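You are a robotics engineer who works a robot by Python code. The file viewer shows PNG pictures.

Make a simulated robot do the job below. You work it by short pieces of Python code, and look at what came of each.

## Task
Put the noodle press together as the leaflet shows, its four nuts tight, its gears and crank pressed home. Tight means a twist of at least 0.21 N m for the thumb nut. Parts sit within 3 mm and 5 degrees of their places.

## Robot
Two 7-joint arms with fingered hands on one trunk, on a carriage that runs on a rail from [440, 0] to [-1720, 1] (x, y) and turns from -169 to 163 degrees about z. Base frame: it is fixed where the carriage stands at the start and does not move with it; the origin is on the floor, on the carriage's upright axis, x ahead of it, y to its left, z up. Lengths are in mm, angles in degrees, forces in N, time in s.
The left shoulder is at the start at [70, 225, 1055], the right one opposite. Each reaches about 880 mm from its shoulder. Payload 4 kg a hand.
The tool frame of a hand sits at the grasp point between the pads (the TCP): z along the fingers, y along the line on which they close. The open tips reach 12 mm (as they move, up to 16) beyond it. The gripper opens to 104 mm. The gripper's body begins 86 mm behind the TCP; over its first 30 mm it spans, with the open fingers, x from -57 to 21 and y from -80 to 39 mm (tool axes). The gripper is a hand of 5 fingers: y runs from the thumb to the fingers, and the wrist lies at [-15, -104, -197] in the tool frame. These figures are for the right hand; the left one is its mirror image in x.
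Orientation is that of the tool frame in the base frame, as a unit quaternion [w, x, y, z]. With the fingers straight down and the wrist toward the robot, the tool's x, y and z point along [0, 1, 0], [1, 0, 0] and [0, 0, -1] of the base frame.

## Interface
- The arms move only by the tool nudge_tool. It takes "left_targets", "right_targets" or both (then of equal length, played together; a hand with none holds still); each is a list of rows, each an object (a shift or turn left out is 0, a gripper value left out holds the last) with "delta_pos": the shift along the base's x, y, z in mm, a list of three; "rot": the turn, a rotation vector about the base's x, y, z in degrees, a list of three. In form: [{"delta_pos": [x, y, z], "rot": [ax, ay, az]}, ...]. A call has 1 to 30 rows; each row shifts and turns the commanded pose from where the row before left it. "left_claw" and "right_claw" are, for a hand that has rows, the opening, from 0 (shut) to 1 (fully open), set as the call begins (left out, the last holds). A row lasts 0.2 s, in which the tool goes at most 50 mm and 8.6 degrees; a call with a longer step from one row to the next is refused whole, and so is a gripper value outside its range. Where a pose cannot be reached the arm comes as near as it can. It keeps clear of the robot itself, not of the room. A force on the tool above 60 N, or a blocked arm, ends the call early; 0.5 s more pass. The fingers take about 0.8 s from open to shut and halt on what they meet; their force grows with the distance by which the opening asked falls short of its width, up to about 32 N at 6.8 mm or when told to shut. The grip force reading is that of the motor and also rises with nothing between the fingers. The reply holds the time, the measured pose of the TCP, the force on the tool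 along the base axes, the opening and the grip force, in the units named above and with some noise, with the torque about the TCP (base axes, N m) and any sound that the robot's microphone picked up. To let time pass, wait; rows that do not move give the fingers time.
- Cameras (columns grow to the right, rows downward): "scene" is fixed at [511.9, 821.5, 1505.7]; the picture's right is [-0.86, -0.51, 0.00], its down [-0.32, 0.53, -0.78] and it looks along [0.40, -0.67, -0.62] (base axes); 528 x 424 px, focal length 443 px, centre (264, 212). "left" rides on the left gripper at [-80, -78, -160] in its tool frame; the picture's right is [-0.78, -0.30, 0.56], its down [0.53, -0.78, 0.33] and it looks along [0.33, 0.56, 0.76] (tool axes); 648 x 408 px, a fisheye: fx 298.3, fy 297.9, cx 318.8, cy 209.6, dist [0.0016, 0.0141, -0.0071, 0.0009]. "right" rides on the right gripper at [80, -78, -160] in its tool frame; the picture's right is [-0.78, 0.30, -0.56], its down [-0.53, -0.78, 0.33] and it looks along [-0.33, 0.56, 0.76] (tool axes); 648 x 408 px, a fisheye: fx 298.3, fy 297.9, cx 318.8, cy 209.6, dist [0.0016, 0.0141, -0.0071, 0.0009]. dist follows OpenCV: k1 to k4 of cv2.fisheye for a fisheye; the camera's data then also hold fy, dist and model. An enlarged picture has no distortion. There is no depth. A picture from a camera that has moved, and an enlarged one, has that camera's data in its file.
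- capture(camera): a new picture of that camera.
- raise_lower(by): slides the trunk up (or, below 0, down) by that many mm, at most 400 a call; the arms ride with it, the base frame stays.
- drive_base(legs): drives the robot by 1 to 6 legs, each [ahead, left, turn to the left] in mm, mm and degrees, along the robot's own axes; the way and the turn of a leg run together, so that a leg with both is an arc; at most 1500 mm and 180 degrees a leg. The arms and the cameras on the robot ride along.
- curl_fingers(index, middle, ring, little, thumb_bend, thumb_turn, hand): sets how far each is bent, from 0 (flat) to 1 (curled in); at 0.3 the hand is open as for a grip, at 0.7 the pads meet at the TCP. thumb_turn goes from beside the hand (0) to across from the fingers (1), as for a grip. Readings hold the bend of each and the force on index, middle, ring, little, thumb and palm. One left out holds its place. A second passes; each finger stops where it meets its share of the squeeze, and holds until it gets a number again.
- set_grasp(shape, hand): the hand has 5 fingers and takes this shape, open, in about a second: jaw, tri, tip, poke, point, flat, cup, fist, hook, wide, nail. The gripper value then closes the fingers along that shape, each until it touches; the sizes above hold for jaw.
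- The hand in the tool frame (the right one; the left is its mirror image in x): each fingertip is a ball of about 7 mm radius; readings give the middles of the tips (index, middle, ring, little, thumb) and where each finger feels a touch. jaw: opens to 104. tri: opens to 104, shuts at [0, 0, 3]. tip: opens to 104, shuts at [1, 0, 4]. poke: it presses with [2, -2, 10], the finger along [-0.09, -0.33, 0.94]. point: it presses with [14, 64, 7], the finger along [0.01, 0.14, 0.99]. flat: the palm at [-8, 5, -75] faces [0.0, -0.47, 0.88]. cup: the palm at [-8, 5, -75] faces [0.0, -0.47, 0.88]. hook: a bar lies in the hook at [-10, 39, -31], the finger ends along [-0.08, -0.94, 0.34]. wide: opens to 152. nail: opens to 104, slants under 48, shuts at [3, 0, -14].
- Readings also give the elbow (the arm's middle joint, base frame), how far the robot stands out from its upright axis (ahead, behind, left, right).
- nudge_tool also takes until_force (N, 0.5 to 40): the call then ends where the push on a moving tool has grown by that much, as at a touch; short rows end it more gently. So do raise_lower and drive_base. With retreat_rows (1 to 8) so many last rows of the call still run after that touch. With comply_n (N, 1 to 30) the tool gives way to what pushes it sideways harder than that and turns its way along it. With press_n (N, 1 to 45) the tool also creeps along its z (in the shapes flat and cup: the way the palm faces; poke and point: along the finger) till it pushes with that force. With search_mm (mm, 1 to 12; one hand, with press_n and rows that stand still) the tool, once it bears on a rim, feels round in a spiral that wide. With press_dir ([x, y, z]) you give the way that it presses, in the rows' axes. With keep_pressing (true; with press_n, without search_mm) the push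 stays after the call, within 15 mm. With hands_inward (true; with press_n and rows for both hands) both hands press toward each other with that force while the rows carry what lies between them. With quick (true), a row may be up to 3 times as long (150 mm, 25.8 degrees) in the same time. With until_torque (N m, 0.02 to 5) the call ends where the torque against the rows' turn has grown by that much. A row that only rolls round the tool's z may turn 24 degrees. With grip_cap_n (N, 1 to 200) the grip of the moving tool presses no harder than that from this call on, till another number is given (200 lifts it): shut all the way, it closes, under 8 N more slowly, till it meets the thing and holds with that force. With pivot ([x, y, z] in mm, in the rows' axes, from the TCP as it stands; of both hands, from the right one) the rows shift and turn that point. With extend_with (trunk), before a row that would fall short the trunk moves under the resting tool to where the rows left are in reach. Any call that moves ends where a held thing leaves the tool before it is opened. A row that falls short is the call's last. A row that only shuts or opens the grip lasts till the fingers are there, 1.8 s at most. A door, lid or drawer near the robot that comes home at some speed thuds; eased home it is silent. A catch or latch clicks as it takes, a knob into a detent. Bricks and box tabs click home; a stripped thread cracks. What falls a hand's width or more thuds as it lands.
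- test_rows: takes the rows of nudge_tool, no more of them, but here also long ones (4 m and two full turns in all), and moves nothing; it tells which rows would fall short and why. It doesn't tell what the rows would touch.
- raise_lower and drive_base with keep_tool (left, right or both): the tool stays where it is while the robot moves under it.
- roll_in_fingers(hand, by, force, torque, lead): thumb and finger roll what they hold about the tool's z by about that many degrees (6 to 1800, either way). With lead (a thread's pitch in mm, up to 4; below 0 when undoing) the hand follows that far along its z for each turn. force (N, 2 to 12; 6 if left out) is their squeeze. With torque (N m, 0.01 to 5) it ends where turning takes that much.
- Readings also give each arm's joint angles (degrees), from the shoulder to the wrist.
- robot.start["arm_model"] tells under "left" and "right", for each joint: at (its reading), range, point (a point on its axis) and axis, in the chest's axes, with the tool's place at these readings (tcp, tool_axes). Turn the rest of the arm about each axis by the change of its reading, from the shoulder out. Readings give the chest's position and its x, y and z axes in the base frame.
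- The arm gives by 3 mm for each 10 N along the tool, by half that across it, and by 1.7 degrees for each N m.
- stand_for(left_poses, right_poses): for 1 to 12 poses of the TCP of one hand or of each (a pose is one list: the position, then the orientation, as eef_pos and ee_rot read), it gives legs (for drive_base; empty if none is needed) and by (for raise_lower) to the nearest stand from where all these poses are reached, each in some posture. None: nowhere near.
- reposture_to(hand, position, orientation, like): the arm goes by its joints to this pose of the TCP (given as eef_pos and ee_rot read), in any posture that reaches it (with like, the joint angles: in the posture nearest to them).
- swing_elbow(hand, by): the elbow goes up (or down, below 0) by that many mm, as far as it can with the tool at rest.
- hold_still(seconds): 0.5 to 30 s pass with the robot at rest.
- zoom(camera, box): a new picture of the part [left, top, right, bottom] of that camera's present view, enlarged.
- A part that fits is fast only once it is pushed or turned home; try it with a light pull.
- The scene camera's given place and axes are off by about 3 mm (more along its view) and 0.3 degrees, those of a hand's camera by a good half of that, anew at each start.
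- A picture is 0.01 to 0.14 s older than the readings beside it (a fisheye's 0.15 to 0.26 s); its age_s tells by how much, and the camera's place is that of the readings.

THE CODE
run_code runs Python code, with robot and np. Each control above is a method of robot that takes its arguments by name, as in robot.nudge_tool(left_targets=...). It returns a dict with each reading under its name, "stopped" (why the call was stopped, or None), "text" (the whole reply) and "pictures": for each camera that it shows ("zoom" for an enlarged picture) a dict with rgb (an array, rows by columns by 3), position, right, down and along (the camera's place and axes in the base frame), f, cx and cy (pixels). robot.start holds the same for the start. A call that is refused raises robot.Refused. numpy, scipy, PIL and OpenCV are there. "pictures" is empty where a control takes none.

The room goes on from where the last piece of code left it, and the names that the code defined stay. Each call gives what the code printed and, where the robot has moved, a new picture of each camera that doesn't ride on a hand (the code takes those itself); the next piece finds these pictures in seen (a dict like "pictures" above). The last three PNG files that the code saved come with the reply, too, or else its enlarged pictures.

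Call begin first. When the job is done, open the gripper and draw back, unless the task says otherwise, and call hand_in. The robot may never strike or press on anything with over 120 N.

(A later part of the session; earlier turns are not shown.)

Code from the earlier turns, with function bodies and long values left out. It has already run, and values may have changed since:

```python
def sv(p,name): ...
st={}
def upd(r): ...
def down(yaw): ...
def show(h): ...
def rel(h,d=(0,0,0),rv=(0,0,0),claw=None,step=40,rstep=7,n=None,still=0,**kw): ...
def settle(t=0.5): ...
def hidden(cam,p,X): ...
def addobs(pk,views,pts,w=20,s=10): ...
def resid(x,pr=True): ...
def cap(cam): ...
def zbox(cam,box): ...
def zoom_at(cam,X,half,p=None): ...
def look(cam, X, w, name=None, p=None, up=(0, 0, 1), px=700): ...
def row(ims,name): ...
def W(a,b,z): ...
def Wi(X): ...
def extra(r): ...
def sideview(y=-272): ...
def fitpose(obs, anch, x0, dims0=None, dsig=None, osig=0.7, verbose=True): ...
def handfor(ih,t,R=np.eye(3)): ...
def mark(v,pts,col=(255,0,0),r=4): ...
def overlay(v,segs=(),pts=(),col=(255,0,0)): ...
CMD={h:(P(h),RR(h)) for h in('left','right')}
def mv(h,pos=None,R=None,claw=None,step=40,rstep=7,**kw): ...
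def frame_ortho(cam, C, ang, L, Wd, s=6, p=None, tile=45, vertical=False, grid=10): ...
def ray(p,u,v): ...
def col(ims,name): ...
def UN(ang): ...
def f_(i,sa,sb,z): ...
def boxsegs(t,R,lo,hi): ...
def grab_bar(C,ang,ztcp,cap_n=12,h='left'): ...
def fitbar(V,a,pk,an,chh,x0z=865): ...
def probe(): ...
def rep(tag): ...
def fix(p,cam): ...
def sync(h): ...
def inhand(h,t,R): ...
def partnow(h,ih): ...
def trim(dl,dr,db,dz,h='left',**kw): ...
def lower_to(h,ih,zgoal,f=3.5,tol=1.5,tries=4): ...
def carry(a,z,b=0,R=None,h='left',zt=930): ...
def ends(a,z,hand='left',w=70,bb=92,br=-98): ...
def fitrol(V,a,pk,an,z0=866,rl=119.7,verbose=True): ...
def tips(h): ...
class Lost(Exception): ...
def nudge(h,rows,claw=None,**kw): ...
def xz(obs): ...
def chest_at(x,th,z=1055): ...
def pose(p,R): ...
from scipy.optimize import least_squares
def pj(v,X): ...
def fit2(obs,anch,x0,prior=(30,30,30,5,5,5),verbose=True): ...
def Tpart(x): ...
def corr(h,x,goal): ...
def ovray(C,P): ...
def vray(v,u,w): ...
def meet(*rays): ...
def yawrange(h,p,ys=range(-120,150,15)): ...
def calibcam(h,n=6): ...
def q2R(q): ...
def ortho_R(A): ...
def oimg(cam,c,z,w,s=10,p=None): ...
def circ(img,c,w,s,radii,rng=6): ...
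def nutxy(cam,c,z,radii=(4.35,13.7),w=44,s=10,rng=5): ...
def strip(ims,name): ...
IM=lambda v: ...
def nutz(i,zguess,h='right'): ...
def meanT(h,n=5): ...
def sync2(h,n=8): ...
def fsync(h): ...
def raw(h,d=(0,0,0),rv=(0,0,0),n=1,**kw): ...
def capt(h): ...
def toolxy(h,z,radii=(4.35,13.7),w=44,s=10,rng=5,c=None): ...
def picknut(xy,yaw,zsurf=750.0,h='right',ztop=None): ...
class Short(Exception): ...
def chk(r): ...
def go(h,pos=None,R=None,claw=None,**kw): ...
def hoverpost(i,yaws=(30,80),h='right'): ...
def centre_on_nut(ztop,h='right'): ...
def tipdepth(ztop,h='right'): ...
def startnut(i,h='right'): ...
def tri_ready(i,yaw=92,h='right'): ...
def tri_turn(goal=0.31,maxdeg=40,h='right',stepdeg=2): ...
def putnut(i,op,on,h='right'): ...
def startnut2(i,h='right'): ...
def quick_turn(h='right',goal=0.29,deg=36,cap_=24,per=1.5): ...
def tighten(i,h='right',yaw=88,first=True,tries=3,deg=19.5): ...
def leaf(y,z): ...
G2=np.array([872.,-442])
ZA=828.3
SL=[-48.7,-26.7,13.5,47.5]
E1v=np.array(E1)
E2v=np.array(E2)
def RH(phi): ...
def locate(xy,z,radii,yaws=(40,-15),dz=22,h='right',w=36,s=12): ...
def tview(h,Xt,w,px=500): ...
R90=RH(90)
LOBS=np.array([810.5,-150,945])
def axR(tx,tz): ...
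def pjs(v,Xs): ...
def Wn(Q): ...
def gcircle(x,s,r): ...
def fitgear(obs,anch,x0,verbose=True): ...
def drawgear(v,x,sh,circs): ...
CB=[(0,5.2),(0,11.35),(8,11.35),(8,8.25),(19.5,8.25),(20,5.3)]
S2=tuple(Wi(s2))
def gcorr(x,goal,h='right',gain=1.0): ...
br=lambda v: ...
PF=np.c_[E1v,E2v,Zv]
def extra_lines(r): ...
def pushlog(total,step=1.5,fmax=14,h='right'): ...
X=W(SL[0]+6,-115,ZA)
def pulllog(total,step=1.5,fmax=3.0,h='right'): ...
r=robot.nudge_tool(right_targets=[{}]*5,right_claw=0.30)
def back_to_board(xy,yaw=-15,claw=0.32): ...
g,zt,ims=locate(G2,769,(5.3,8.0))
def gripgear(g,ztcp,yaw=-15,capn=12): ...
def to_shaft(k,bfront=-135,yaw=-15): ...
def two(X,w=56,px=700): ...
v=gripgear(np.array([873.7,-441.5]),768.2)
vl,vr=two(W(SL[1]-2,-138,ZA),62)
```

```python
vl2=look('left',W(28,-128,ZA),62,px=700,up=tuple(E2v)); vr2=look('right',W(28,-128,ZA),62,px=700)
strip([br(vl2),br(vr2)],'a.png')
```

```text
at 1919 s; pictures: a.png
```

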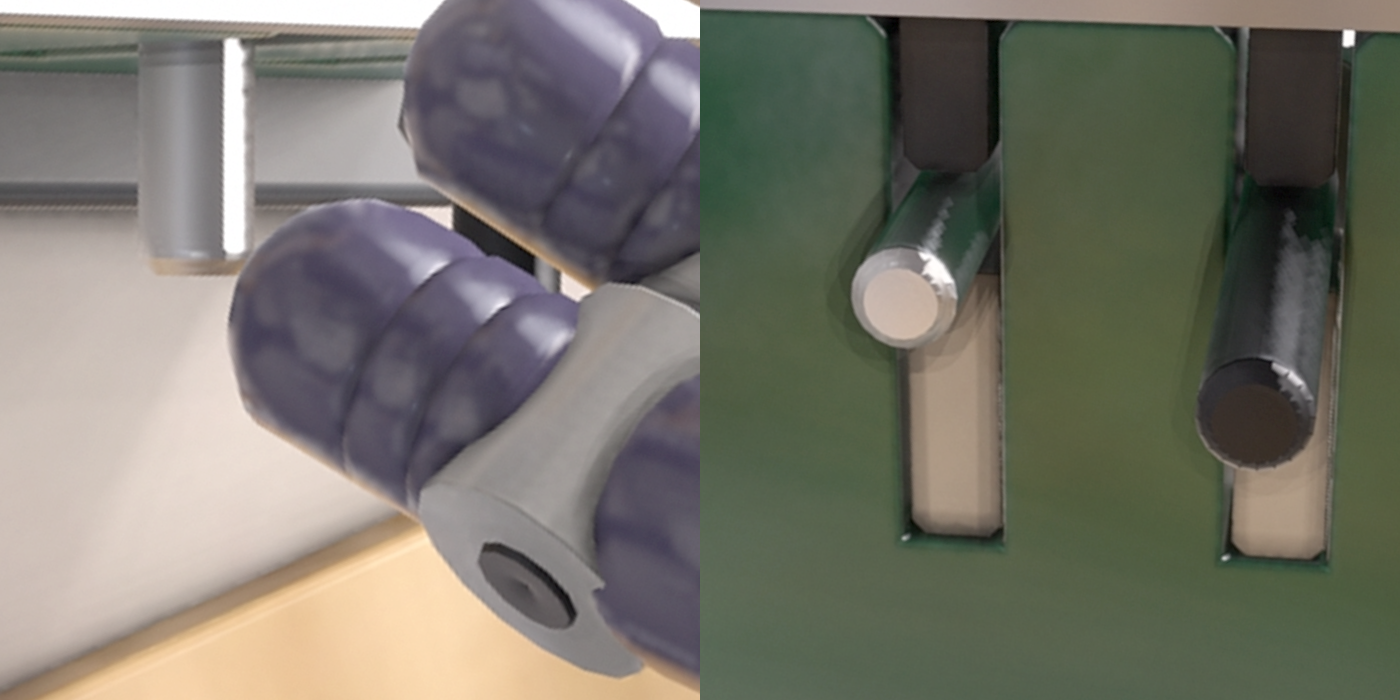

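```python
def vkey(v): return tuple(np.round(np.asarray(v['position'],float),0))
def fitgear(obs,anch,x0,verbose=True):
    keys=[]
    for o in list(obs)+list(anch):
        if vkey(o[0]) not in keys: keys.append(vkey(o[0]))
    idx=lambda v:keys.index(vkey(v))
    x0=np.array(x0,float)
    def res(x,det=False):
        out=[]
        for (v,u,w,s,r_) in obs:
            i=idx(v); q,sc=pjs(v,gcircle(x,s,r_)); e=(q-np.array([u,w]))*sc+x[5+2*i:7+2*i]
            if r_==0: out+=list(e[0]/0.25)
            else:
                j=np.argmin((e**2).sum(1)); n=e[j]-e.mean(0); t=e[(j+1)%719]-e[j-1 if j else 718]; nn=np.array([t[1],-t[0]]); nn/=np.linalg.norm(nn)+1e-9
                if nn@n<0: nn=-nn
                out.append(e[j]@nn/0.25)
        for (v,u,w,p) in anch:
            q,sc=pj(v,W(*p)); i=idx(v); out+=list(((q-np.array([u,w]))*sc+x[5+2*i:7+2*i])/0.25)
        if det: return np.array(out)*0.25
        return np.r_[out,x[5:]/4.0,(x[:5]-x0)/np.array([10,10,10,15,15])]
    s=least_squares(res,np.r_[x0,np.zeros(2*len(keys))])
    C=np.linalg.inv(s.jac.T@s.jac)
    if verbose: print('gear',s.x[:5].round(2),'sd',np.sqrt(np.diag(C))[:5].round(2),'shifts',s.x[5:].round(1)); print('res',res(s.x,True).round(1))
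    return s.x[:5],{id(o[0]):s.x[5+2*idx(o[0]):7+2*idx(o[0])] for o in list(obs)+list(anch)}
def onzp(v,u,w,z):
    o,d=vray(v,u,w); return np.array(Wi(o+(z-o[2])/d[2]*d))
dl=np.array(S2)-onzp(vl,362,165,829.2); S3=tuple(onzp(vl2,198,273,829.2)+dl); print('S3',S3,dl,Wi(meet(vray(vl2,198,273),vray(vr2,202,304))[0]))
x,sh=fitgear([(vl,398,365,0,0),(vl,371,587,19.7,0),(vr,293,445,20,0),(vr,449,400,8,8.25),(vr,523,352,0,11.35),(vr,521,405,0,11.35),(vr,503,297,0,11.35),(vl,264,440,8,11.35),(vl,412,381,0,11.35)],
             [(vl,362,165,S2),(vl2,198,273,S3),(vr2,202,304,S3)],(SL[1]+2,-138,ZA,6,5))
strip([drawgear(vl,x,sh,CB),drawgear(vr,x,sh,CB)],'b.png')
p_,R_=gcorr(x,(S2[0],-127,S2[2])); print(Wi(p_))
go('right',p_,R_,step=3,rstep=2); show('right')
vl,vr=two(W(SL[1]+14,-128,ZA),76,800)
```

```text
S3 (np.float64(12.592932636462624), np.float64(-120.50434155187877), np.float64(829.2)) [1.36 0.46 0.  ] [  12.57 -120.7   828.5 ]
gear [ -23.33 -139.12  829.77    4.87    3.9 ] sd [0.27 0.21 0.4  0.82 0.95] shifts [-1.2  0.5  0.7  0.2]
res [-0.1  0.2  0.2 -0.2 -0.2 -0.   0.1  0.1  0.1 -0.1  0.1  0.1 -0.   0.  -0.1  0.   0.1 -0. ]
[ -28.2  -143.29  830.01]
right t 1920.2 pos [ 828.5 -196.5  828.7] y [-0.02 -0.07 -1.  ] z [ 0.21  0.97 -0.07] F [0.0, -0.4, 0.2] T [-0.01, 0.02, 0.0] gap 5.4 grip 8.3 ff [7.0, 5.0, 0.0, 0.0, 9.6, 0.0] stop None
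at 1920 s; pictures: scene, b.png, a.png
```

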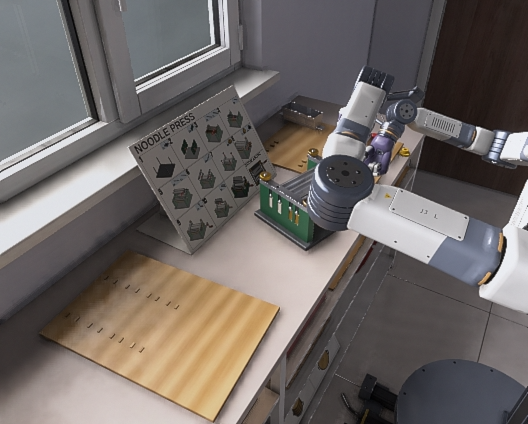

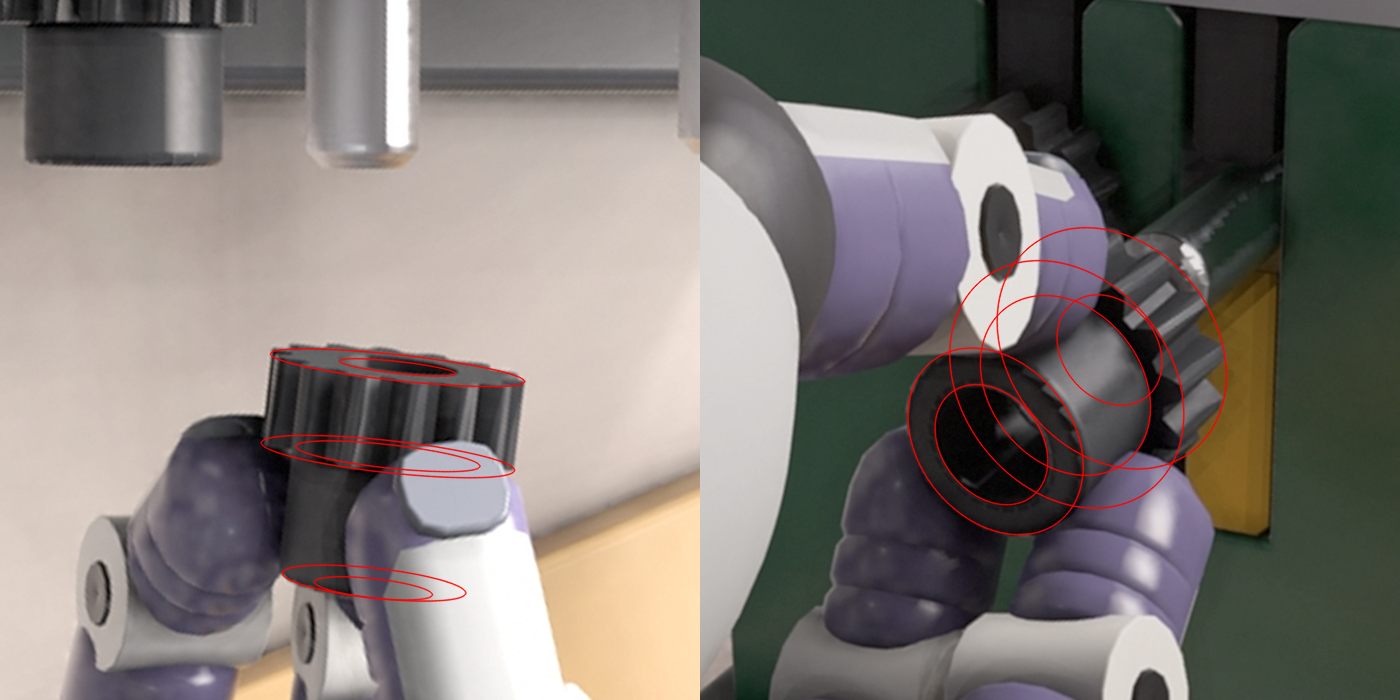

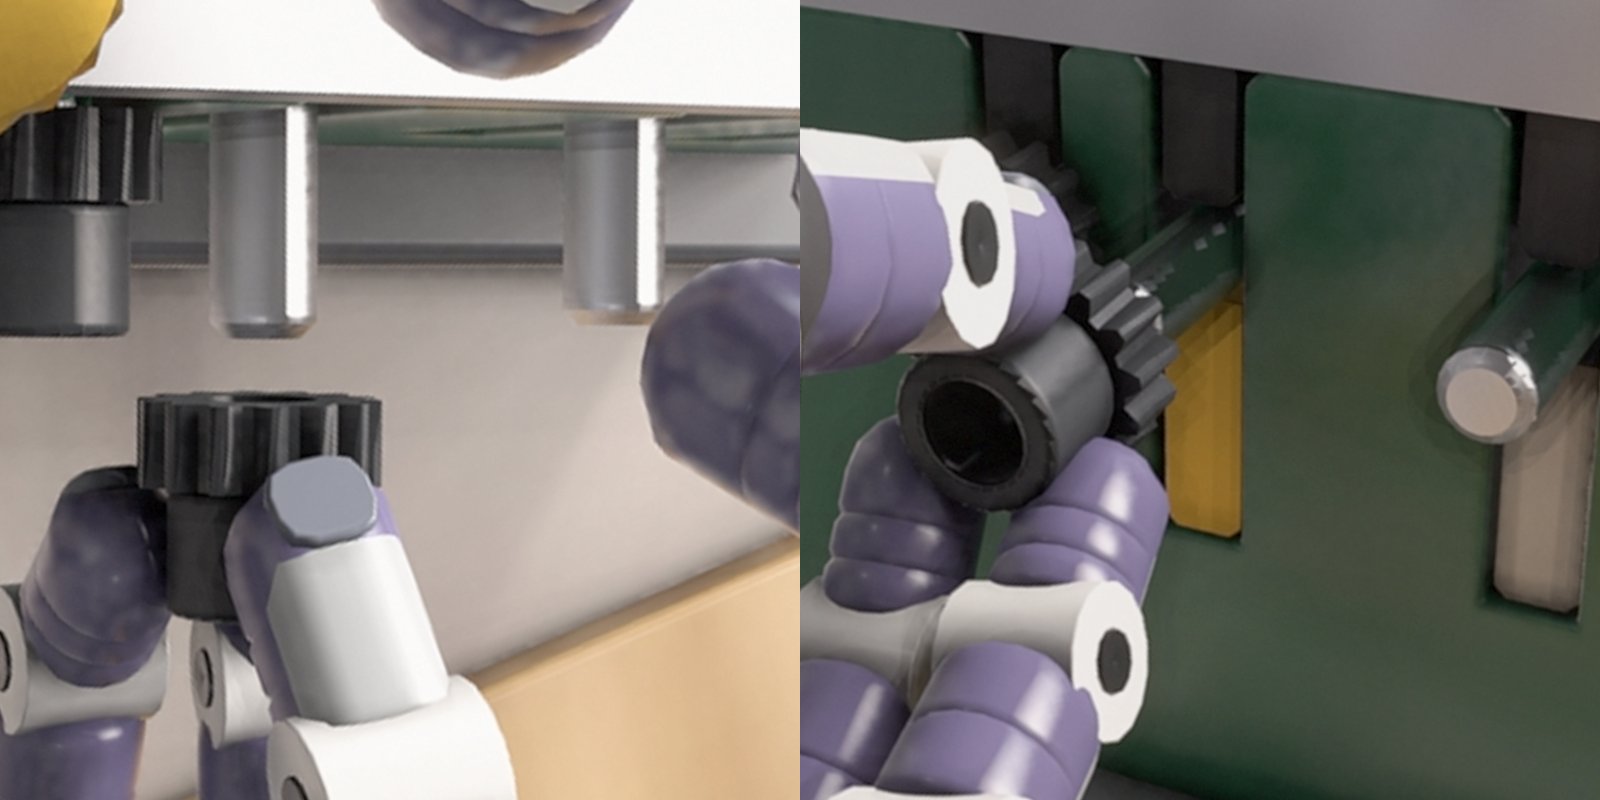

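```python
x,sh=fitgear([(vl,260,399,0,0),(vl,255,614,19.7,0),(vr,176,432,20,0),(vr,313,400,8,8.25),(vr,378,346,0,11.35),(vr,376,392,0,11.35),(vr,358,296,0,11.35),(vl,137,486,8,11.35)],
             [(vl,263,335,S2),(vl,612,322,S3),(vr,681,400,S3)],(SL[1],-127,ZA,0,0))
p_,R_=gcorr(x,(S2[0],-125,S2[2]),gain=0.6); print(Wi(p_)-Wi(CMD['right'][0]))
go('right',p_,R_,step=2,rstep=2)
b0=Wi(CMD['right'][0])[1]
r=rel('right',E2v*13,step=1.0,until_force=4); show('right'); print(Wi(CMD['right'][0])[1]-b0)
if not r['stopped']: s=pushlog(18,1.5,7)
vl,vr=two(W(SL[1],-115,ZA),56,600)
```

```text
gear [ -27.08 -127.05  830.01   -0.6     2.29] sd [0.28 0.23 0.52 0.87 1.6 ] shifts [-1.4  0.5  0.4 -1.1]
res [-0.   0.1  0.3 -0.3 -0.4  0.1  0.   0.  -0.   0.   0.  -0.2  0.1 -0.   0.1  0.3 -0.1]
[ 0.41  2.06 -0.42]
right t 1924.2 pos [ 835.  -181.6  829.8] y [-0.02 -0.09 -1.  ] z [ 0.22  0.97 -0.09] F [0.6, -0.3, 0.2] T [0.02, 0.02, -0.02] gap 4.7 grip 7.9 ff [6.2, 5.0, 0.1, 0.0, 8.8, 0.0] stop None
12.928932700911474
1.5 F [-0.1  0.   0. ] b -129.3 [6.2, 5.0, 0.1, 0.0, 8.7, 0.0] []
3.0 F [-0.1 -0.   0.1] b -126.8 [6.0, 4.5, 0.0, 0.1, 9.5, 0.0] []
4.5 F [-0.2 -0.  -0.2] b -125.4 [6.0, 4.6, 0.1, 0.0, 9.5, 0.1] []
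6.0 F [ 0.4 -0.2 -0.2] b -122.8 [6.3, 4.4, 0.0, 0.1, 9.6, 0.0] []
7.5 F [ 0.1  0.2 -0.3] b -123.2 [6.2, 4.2, 0.1, 0.0, 9.5, 0.0] []
9.0 F [-0.8 -0.3 -0.5] b -120.5 [6.4, 5.4, 0.1, 0.1, 9.6, 0.0] []
10.5 F [-0.6 -0.1  0. ] b -119.0 [6.4, 5.2, 0.0, 0.1, 9.4, 0.1] []
12.0 F [-0.2 -2.   0.2] b -119.2 [6.5, 5.2, 0.0, 0.1, 9.6, 0.0] []
13.5 F [-0.8 -3.4 -0.7] b -118.6 [8.0, 7.0, 0.0, 0.0, 12.4, 0.0] ['heard: snap']
15.0 F [-0.4 -6.3  0.1] b -118.2 [7.9, 7.1, 0.0, 0.1, 12.8, 0.1] []
16.5 F [-0.7 -8.7  0.5] b -117.7 [8.0, 7.6, 0.0, 0.1, 13.5, 0.0] []
at 1936 s; pictures: scene, a.png
```

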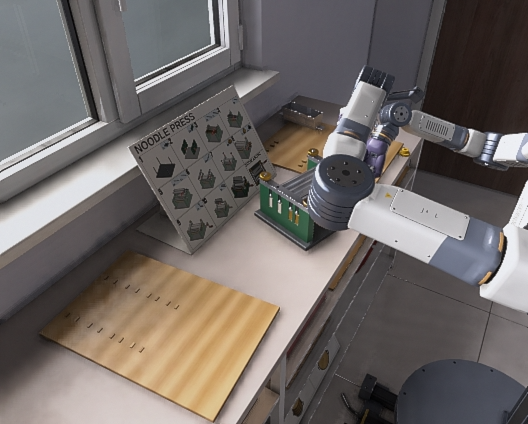

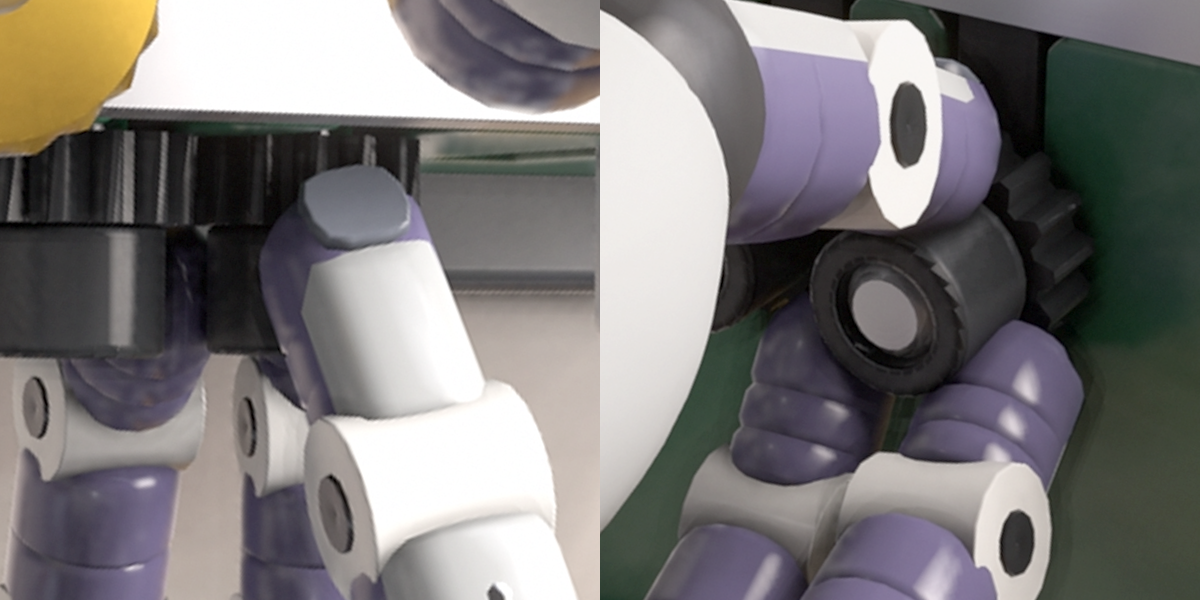

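```python
def letgo(back=3.5,claw=0.30,out=40):
    raw('right',-E2v*back,n=2)
    r=robot.nudge_tool(right_targets=[{}]*5,right_claw=claw); upd(r); show('right')
    raw('right',-E2v*out,n=5); settle(0.5); sync('right')
letgo()
vl,vr=two(W(SL[1]-8,-115,ZA),66,560)
Y1=np.array([770.,-525])
back_to_board(np.array([800.,-500]),claw=0.38)
go('right',(Y1[0],Y1[1],830),down(40))
g,zt,ims=locate(Y1,759.5,(5.3,10.8),yaws=(35,90),dz=28,w=44,s=10); strip(ims,'b.png')
```

```text
right t 1939.2 pos [ 839.4 -171.6  828.8] y [-0.02 -0.09 -1.  ] z [ 0.22  0.97 -0.09] F [-0.4, -0.2, 0.5] T [-0.02, 0.01, -0.03] gap 30.6 grip 0.0 ff [0.1, 0.0, 0.0, 0.1, 0.0, 0.0] stop None
35 [ 768.56 -523.14] 1.011
90 [ 767.75 -523.84] 0.987
centre [ 768.56 -523.37] top z 758.7064059238395
at 1955 s; pictures: scene, a.png, b.png
```

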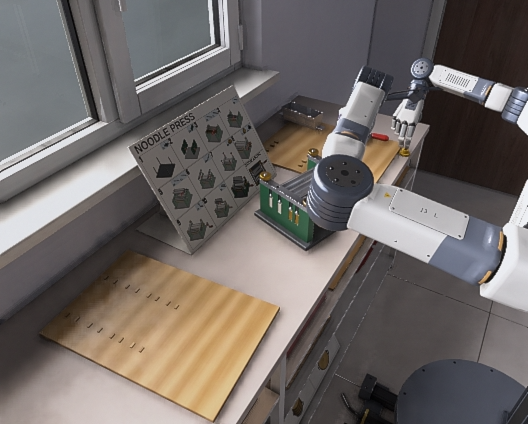

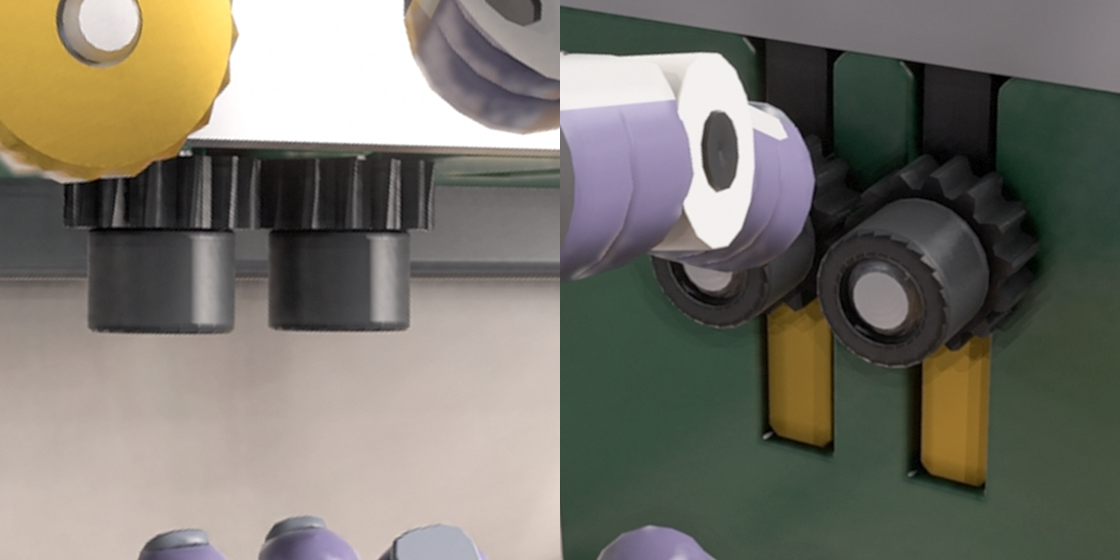

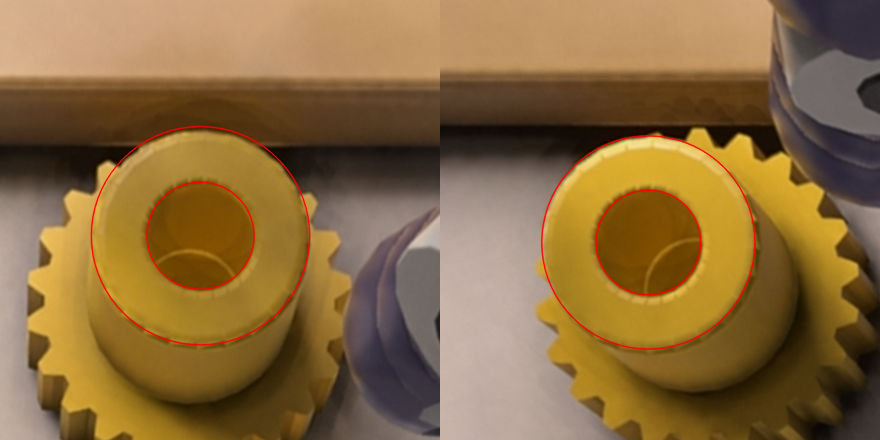

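```python
v=gripgear(np.array([768.5,-523.4]),759.5,yaw=88); sv(v,'b.png')
go('left',LOBS+E1v*45,down(-60))
go('right',(830,-440,880),down(30),step=30)
to_shaft(2,-139)
vl,vr=two(W(SL[2]+10,-136,ZA),80,800)
```

```text
right t 1958.8 pos [ 767.7 -525.4  758.9] y [0.04 1.   0.  ] z [ 0.  0. -1.] F [-1.2, -0.3, 0.6] T [-0.01, 0.0, 0.05] gap 37.0 grip 0.0 ff [0.1, 0.0, 0.0, 0.1, 0.1, 0.0] stop None
right t 1961.1 pos [ 767.9 -523.7  759.5] y [0.03 1.   0.  ] z [ 0.  0. -1.] F [-1.9, 0.7, 1.9] T [0.01, 0.01, 0.02] gap 12.8 grip 11.2 ff [5.0, 7.5, 0.0, 0.0, 13.6, 0.1] stop None
[[9.3, 10.9, 3.3], [-8.3, 15.2, 4.6], [-24.9, -6.2, -64.5], [-37.1, -5.8, -69.5], [-0.2, -16.4, 3.3]]
right t 1963.6 pos [ 768.6 -523.7  819.2] y [0.04 1.   0.  ] z [ 0.  0. -1.] F [0.0, 0.2, -0.1] T [-0.01, 0.0, 0.01] gap 12.3 grip 11.7 ff [5.4, 8.6, 0.0, 0.0, 13.4, 0.1] stop None
right t 1977.4 pos [ 866.4 -220.2  828.9] y [ 0.    0.01 -1.  ] z [0.29 0.96 0.01] F [0.3, -0.3, -0.5] T [0.0, 0.0, 0.01] gap 11.8 grip 11.7 ff [6.1, 6.3, 0.0, 0.0, 11.0, 0.1] stop None
[[8.6, 11.2, 4.3], [-9.1, 11.2, 4.4], [-25.1, -4.1, -64.3], [-36.6, -6.1, -70.4], [-1.0, -16.5, 2.2]]
at 1977 s; pictures: scene, b.png, a.png
```

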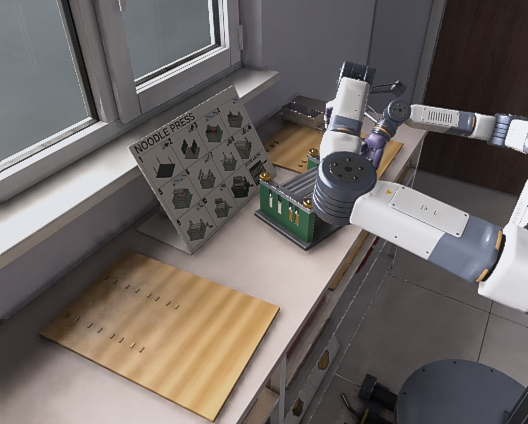

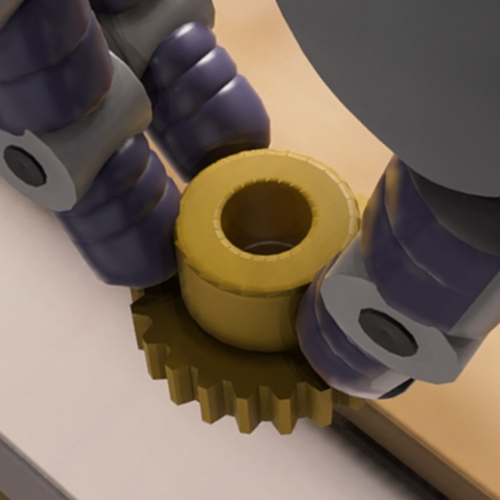

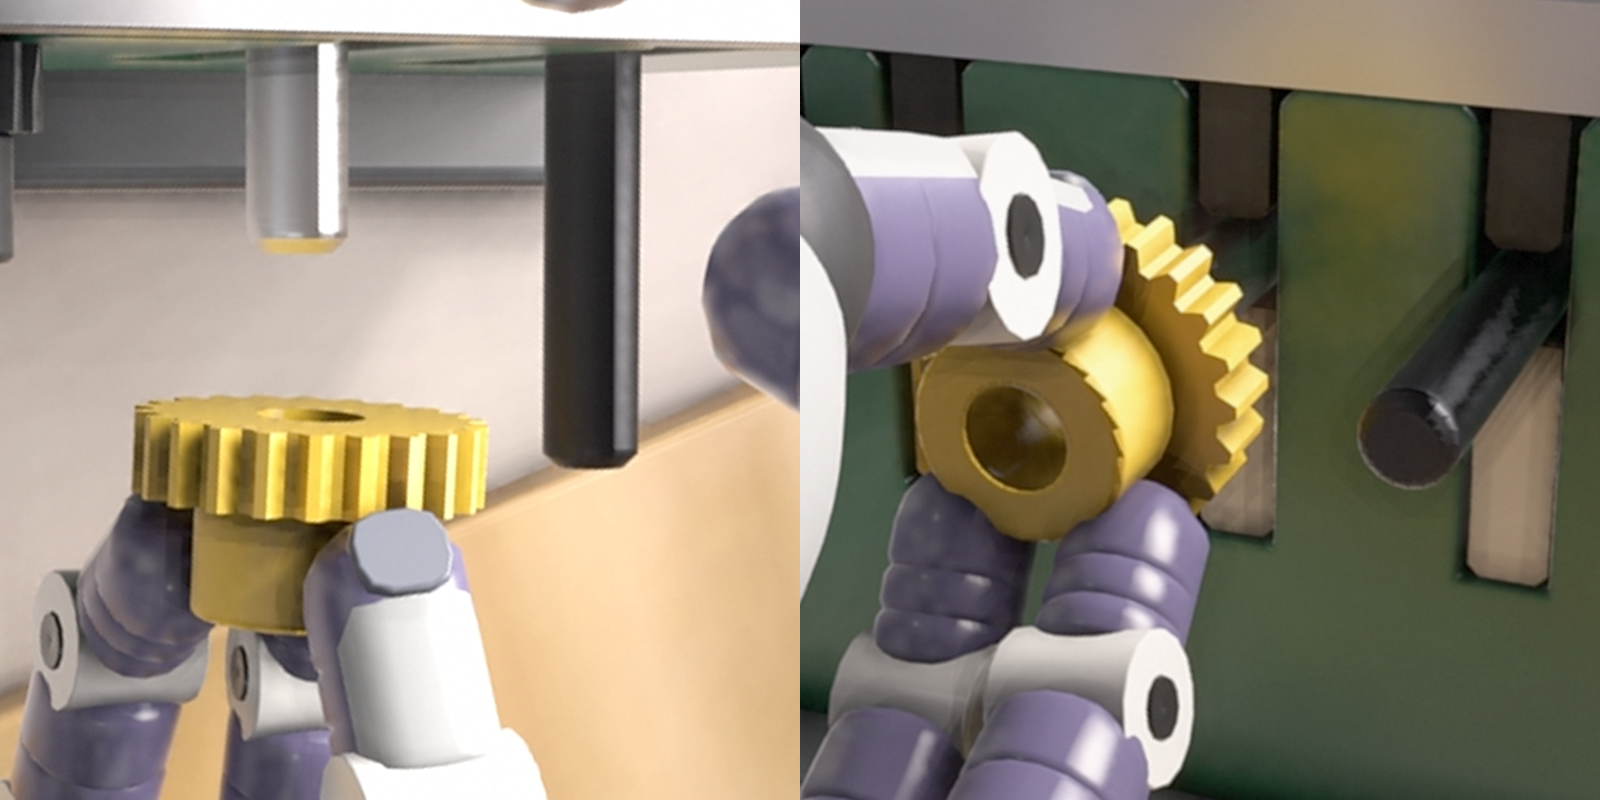

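```python
dl=np.array(S3)-onzp(vl,298,252,829.2); S4=tuple(onzp(vl,590,465,829.2)+dl); print('S4',np.array(S4),dl)
q3,sc3=pj(vr2,W(*S3)); q4,sc4=pj(vr2,W(*S4)); print('check in earlier right view',(q3-np.array([202,304]))*sc3,(q4-np.array([555,423]))*sc4)
CY=[(0,5.2),(0,17.4),(8,17.4),(8,10.9),(19.5,10.9),(20,5.3)]
x,sh=fitgear([(vl,311,415,0,0),(vl,299,618,19.7,0),(vl,310,434,0,17.4),(vl,322,522,8,17.4),(vr,216,436,20,0),(vr,372,420,8,10.9),(vr,468,380,0,17.4),(vr,461,332,0,17.4),(vr,441,289,0,17.4),(vr,411,249,0,17.4),(vr,462,425,0,17.4)],
             [(vl,298,252,S3),(vl,590,465,S4),(vr,604,447,S4)],(SL[2],-138,ZA,2,3))
strip([drawgear(vl,x,sh,CY),drawgear(vr,x,sh,CY)],'b.png')
p_,R_=gcorr(x,(S3[0],-126,S3[2])); print(Wi(p_))
go('right',p_,R_,step=3,rstep=2); show('right')
vl,vr=two(W(SL[2]+10,-130,ZA),80,800)
```

```text
S4 [  46.41 -142.97  829.2 ] [0.92 0.56 0.  ]
check in earlier right view [-0.63 -0.24] [-0.56 -0.27]
gear [  13.19 -136.4   831.14    2.33    2.49] sd [0.25 0.23 0.34 0.79 0.77] shifts [-0.9  0.7  0.5 -0.4]
res [ 0.1  0.1  0.2 -0.3  0.1 -0.1 -0.2  0.   0.1 -0.  -0.1 -0.  -0.1 -0.  -0.1  0.1 -0.1  0.1  0.3 -0.1]
[  13.69 -146.55  828.36]
right t 1978.7 pos [ 870.4 -211.1  827.4] y [-0.02 -0.04 -1.  ] z [ 0.26  0.96 -0.04] F [-0.7, 0.3, 0.3] T [-0.02, -0.02, 0.0] gap 11.8 grip 11.7 ff [6.0, 6.3, 0.0, 0.1, 11.0, 0.0] stop None
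at 1979 s; pictures: scene, b.png, a.png
```

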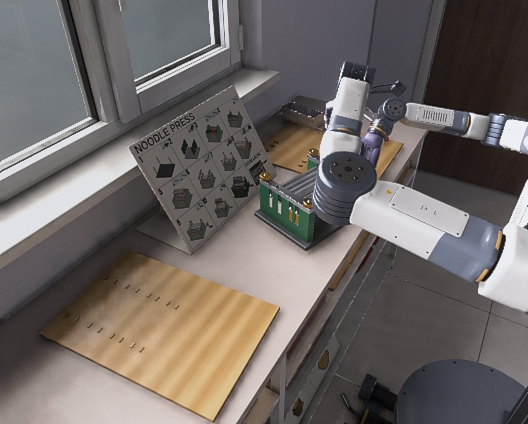

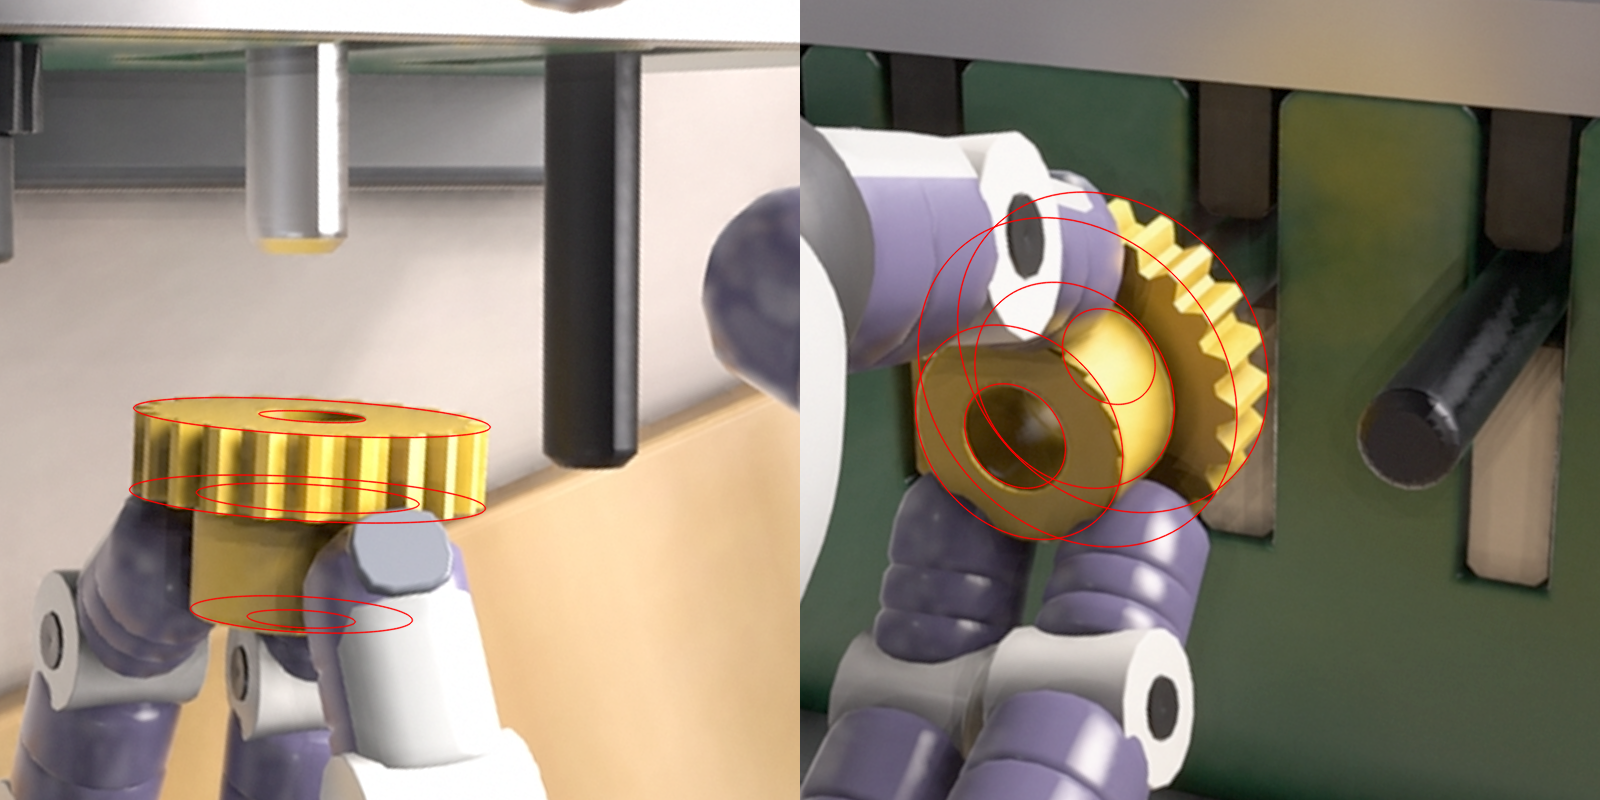

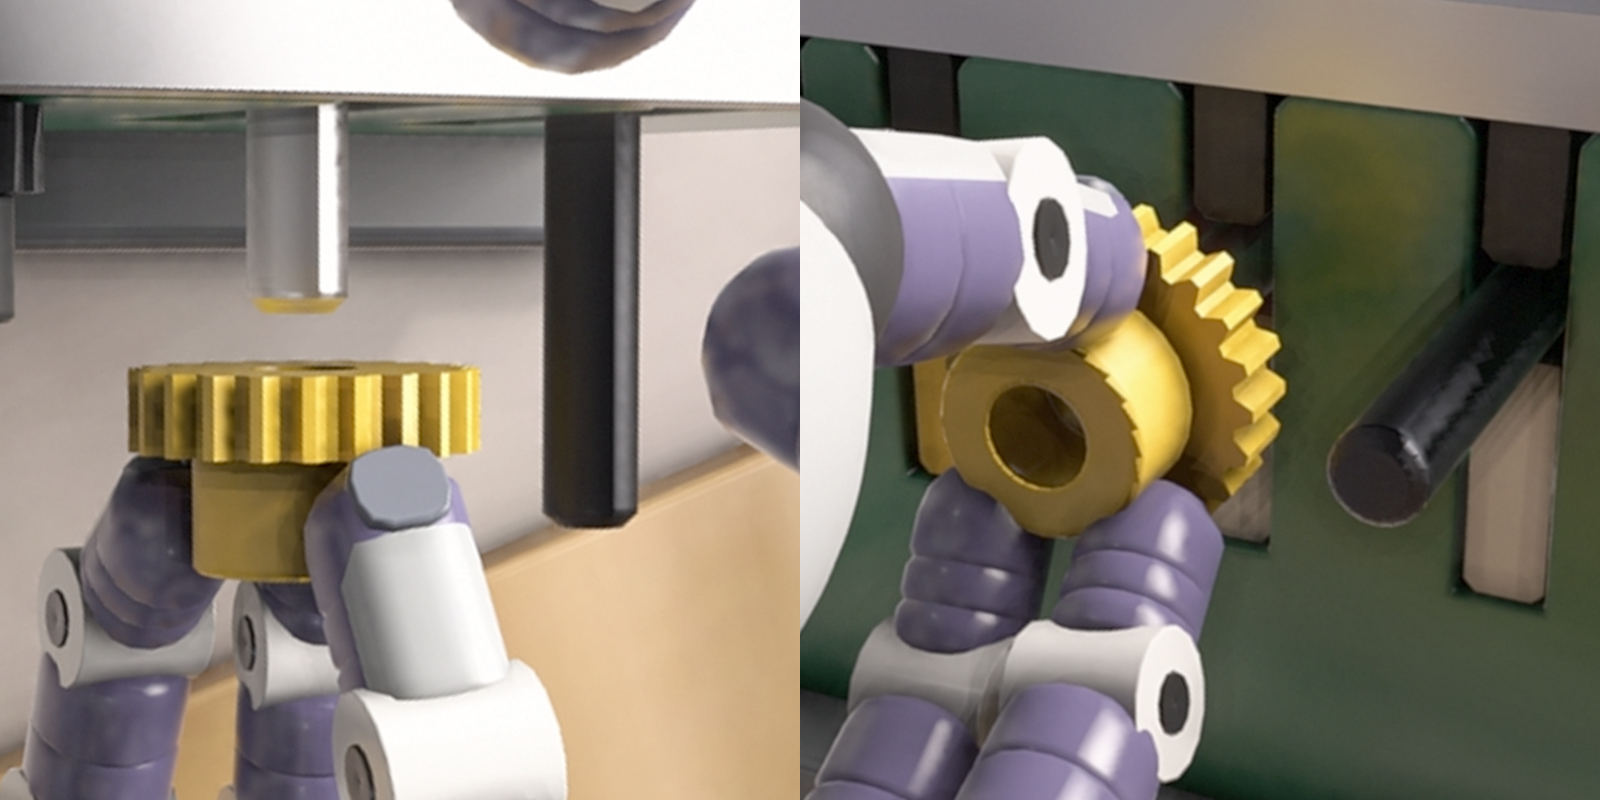

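```python
x,sh=fitgear([(vl,305,368,0,0),(vl,301,572,19.7,0),(vl,318,375,0,17.4),(vl,318,464,8,17.4),(vr,237,438,20,0),(vr,391,420,8,10.9),(vr,484,385,0,17.4),(vr,479,339,0,17.4),(vr,461,295,0,17.4),(vr,432,256,0,17.4),(vr,478,428,0,17.4)],
             [(vl,298,312,S3),(vl,590,525,S4),(vr,573,484,S4)],(SL[2],-126,ZA,0,0))
p_,R_=gcorr(x,(S3[0],-124,S3[2]),gain=0.6); print(Wi(p_)-Wi(CMD['right'][0]))
go('right',p_,R_,step=2,rstep=2)
b0=Wi(CMD['right'][0])[1]
r=rel('right',E2v*13,step=1.0,until_force=4); show('right'); print(Wi(CMD['right'][0])[1]-b0)
if not r['stopped']: s=pushlog(18,1.5,7)
vl,vr=two(W(SL[2]+5,-115,ZA),66,600)
```

```text
gear [  13.51 -126.07  828.85    0.67    0.19] sd [0.26 0.23 0.34 0.81 0.76] shifts [-0.9  0.6  0.3 -0.4]
res [-0.   0.1  0.2 -0.3  0.2 -0.1 -0.2 -0.2  0.1  0.1 -0.1 -0.1 -0.1  0.1 -0.   0.1 -0.1  0.   0.1 -0. ]
[-0.77  2.07  0.39]
right t 1982.6 pos [ 873.6 -196.   828.1] y [-0.01 -0.04 -1.  ] z [ 0.25  0.97 -0.04] F [0.4, -0.2, 0.5] T [-0.01, 0.0, -0.02] gap 11.3 grip 8.4 ff [4.3, 4.5, 0.0, 0.0, 7.4, 0.1] stop None
13.041189028026821
1.5 F [ 0.  -0.2 -0.2] b -129.8 [4.3, 4.5, 0.0, 0.0, 7.4, 0.0] []
3.0 F [ 0.2 -0.2  0.1] b -128.9 [4.2, 4.5, 0.0, 0.1, 7.4, 0.0] []
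4.5 F [ 0.6 -0.   0.2] b -126.8 [4.2, 4.5, 0.1, 0.1, 7.4, 0.0] []
6.0 F [0.4 0.  0.1] b -123.8 [4.0, 4.5, 0.0, 0.0, 7.7, 0.1] []
7.5 F [ 0.7 -0.3  0.5] b -123.9 [4.0, 4.6, 0.0, 0.0, 8.0, 0.0] []
9.0 F [ 0.8 -0.5  0.3] b -121.5 [4.1, 4.5, 0.0, 0.0, 8.0, 0.0] []
10.5 F [ 0.6 -0.4 -0. ] b -121.8 [4.1, 4.5, 0.0, 0.0, 8.0, 0.0] []
12.0 F [ 0.7 -2.9  0.9] b -121.3 [6.6, 5.2, 0.0, 0.0, 11.0, 0.0] ['heard: snap']
13.5 F [-0.7 -5.4  1.2] b -121.3 [9.9, 5.0, 0.0, 0.0, 11.9, 0.0] []
15.0 F [-0.9 -8.   1.2] b -121.3 [11.5, 5.2, 0.0, 0.0, 12.5, 0.0] []
at 1994 s; pictures: scene, a.png
```

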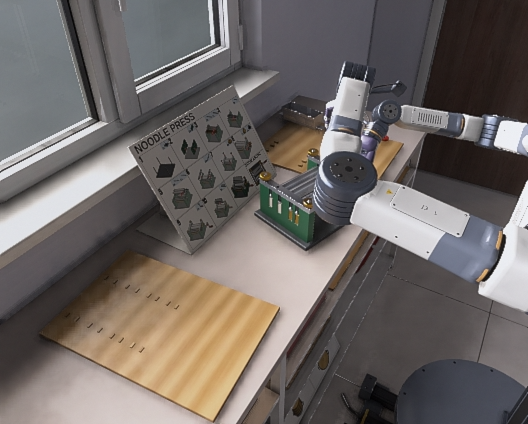

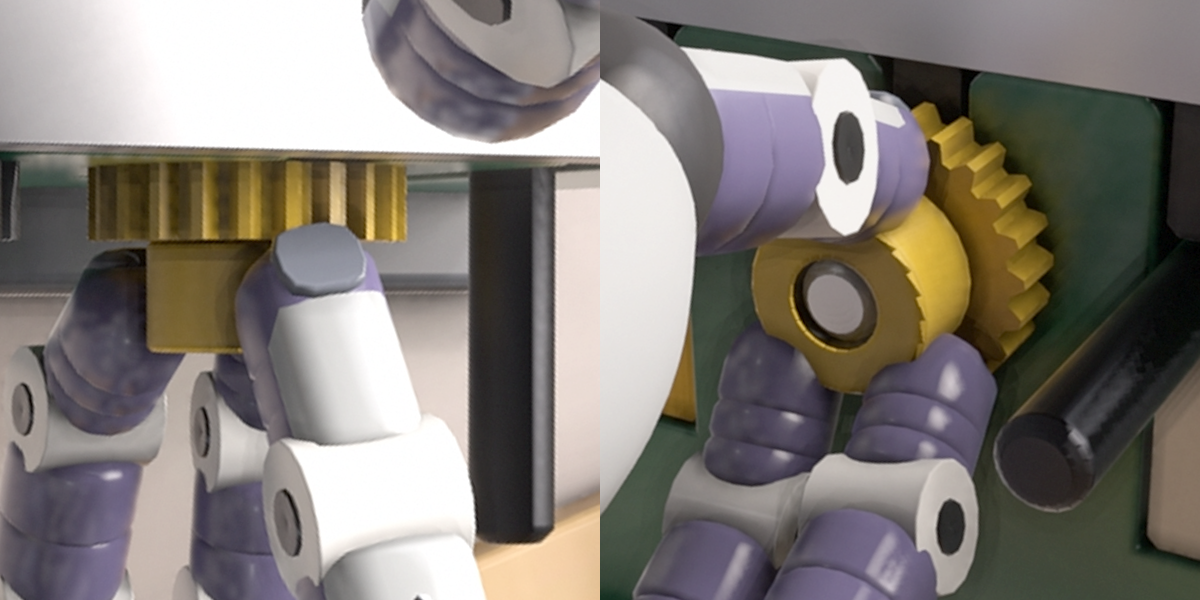

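```python
letgo(claw=0.36)
Y2=np.array([1005.,-562])
back_to_board(np.array([950.,-520]),claw=0.38)
go('right',(Y2[0],Y2[1],840),down(-10))
g,zt,ims=locate(Y2,769.3,(5.3,10.8),yaws=(5,-45),dz=28,w=44,s=10); strip(ims,'b.png'); sv(cap('right'),'a.png')
```

```text
right t 1996.3 pos [ 876.6 -184.1  827.6] y [-0.02 -0.04 -1.  ] z [ 0.25  0.97 -0.04] F [0.3, -1.0, -0.5] T [-0.04, -0.01, -0.01] gap 38.1 grip 0.0 ff [0.0, 0.0, 0.0, 0.0, 0.1, 0.0] stop None
5 [1004.56 -567.53] 1.0
-45 [1004.92 -566.87] 1.015
centre [1005.   -567.79] top z 768.1080813022982
at 2011 s; pictures: scene, b.png, a.png
```

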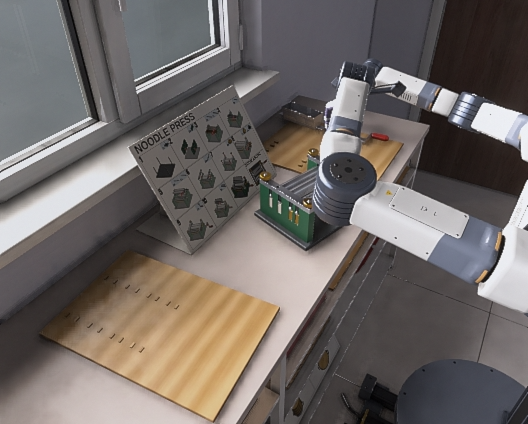

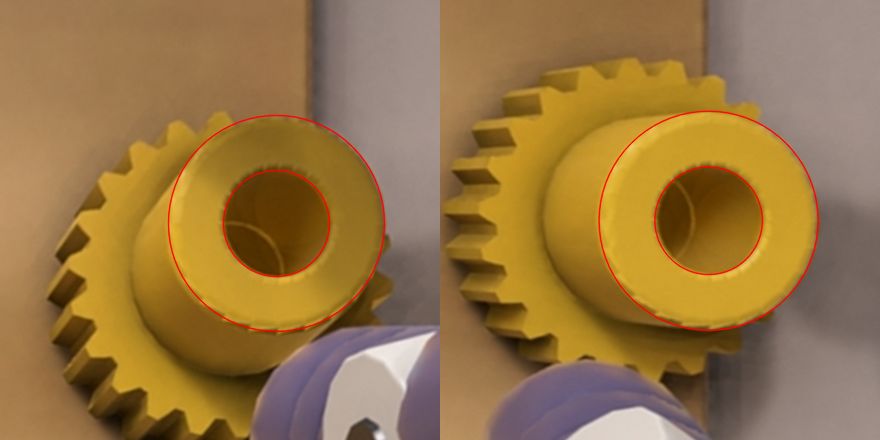

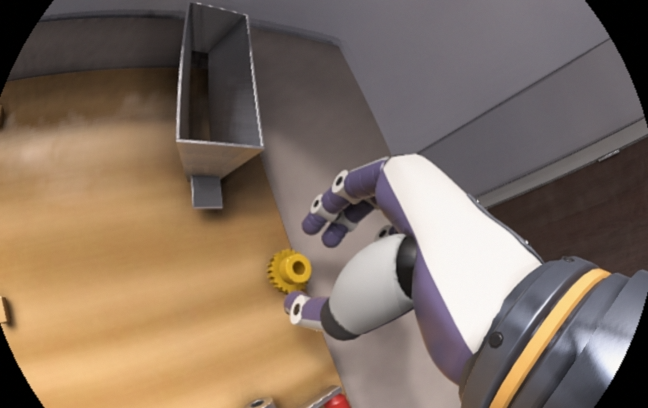

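```python
v=gripgear(np.array([1004.9,-567.5]),769.2,yaw=-15); sv(v,'b.png')
go('left',LOBS+E1v*80-E2v*10,down(-60))
go('right',(950,-480,880),down(-15),step=30)
to_shaft(3,-168)
vl,vr=two(W(SL[3]-4,-158,ZA),80,800)
```

```text
right t 2015.6 pos [1003.5 -567.9  768.3] y [ 0.96 -0.26 -0.  ] z [-0. -0. -1.] F [0.2, 0.3, -0.3] T [0.01, -0.04, 0.01] gap 39.1 grip 0.0 ff [0.1, 0.0, 0.1, 0.0, 0.0, 0.1] stop None
right t 2017.9 pos [1002.9 -567.9  768.9] y [ 0.96 -0.26 -0.  ] z [-0. -0. -1.] F [-0.5, -0.7, 2.1] T [-0.03, -0.02, -0.06] gap 14.6 grip 8.7 ff [3.8, 5.2, 0.0, 0.0, 9.8, 0.1] stop None
[[8.5, 13.1, 4.4], [-9.2, 14.9, 3.3], [-24.9, -6.8, -61.7], [-35.3, -6.5, -67.8], [-0.9, -17.8, 3.7]]
right t 2020.2 pos [1002.9 -567.9  828.6] y [ 0.96 -0.26 -0.  ] z [-0. -0. -1.] F [0.6, 1.1, -0.6] T [-0.02, 0.04, 0.01] gap 15.3 grip 8.0 ff [3.3, 5.0, 0.1, 0.0, 9.7, 0.0] stop None
right t 2032.3 pos [ 890.9 -257.5  829. ] y [ 0. -0. -1.] z [ 0.3   0.95 -0.  ] F [0.4, 0.0, -0.4] T [-0.03, 0.0, -0.01] gap 12.3 grip 11.5 ff [7.9, 3.8, 0.0, 0.0, 9.7, 0.1] stop None
[[9.1, 13.0, 4.3], [-8.7, 11.7, 3.0], [-25.6, -3.8, -65.3], [-36.8, -5.3, -70.3], [0.0, -16.3, 3.4]]
at 2032 s; pictures: scene, b.png, a.png
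```

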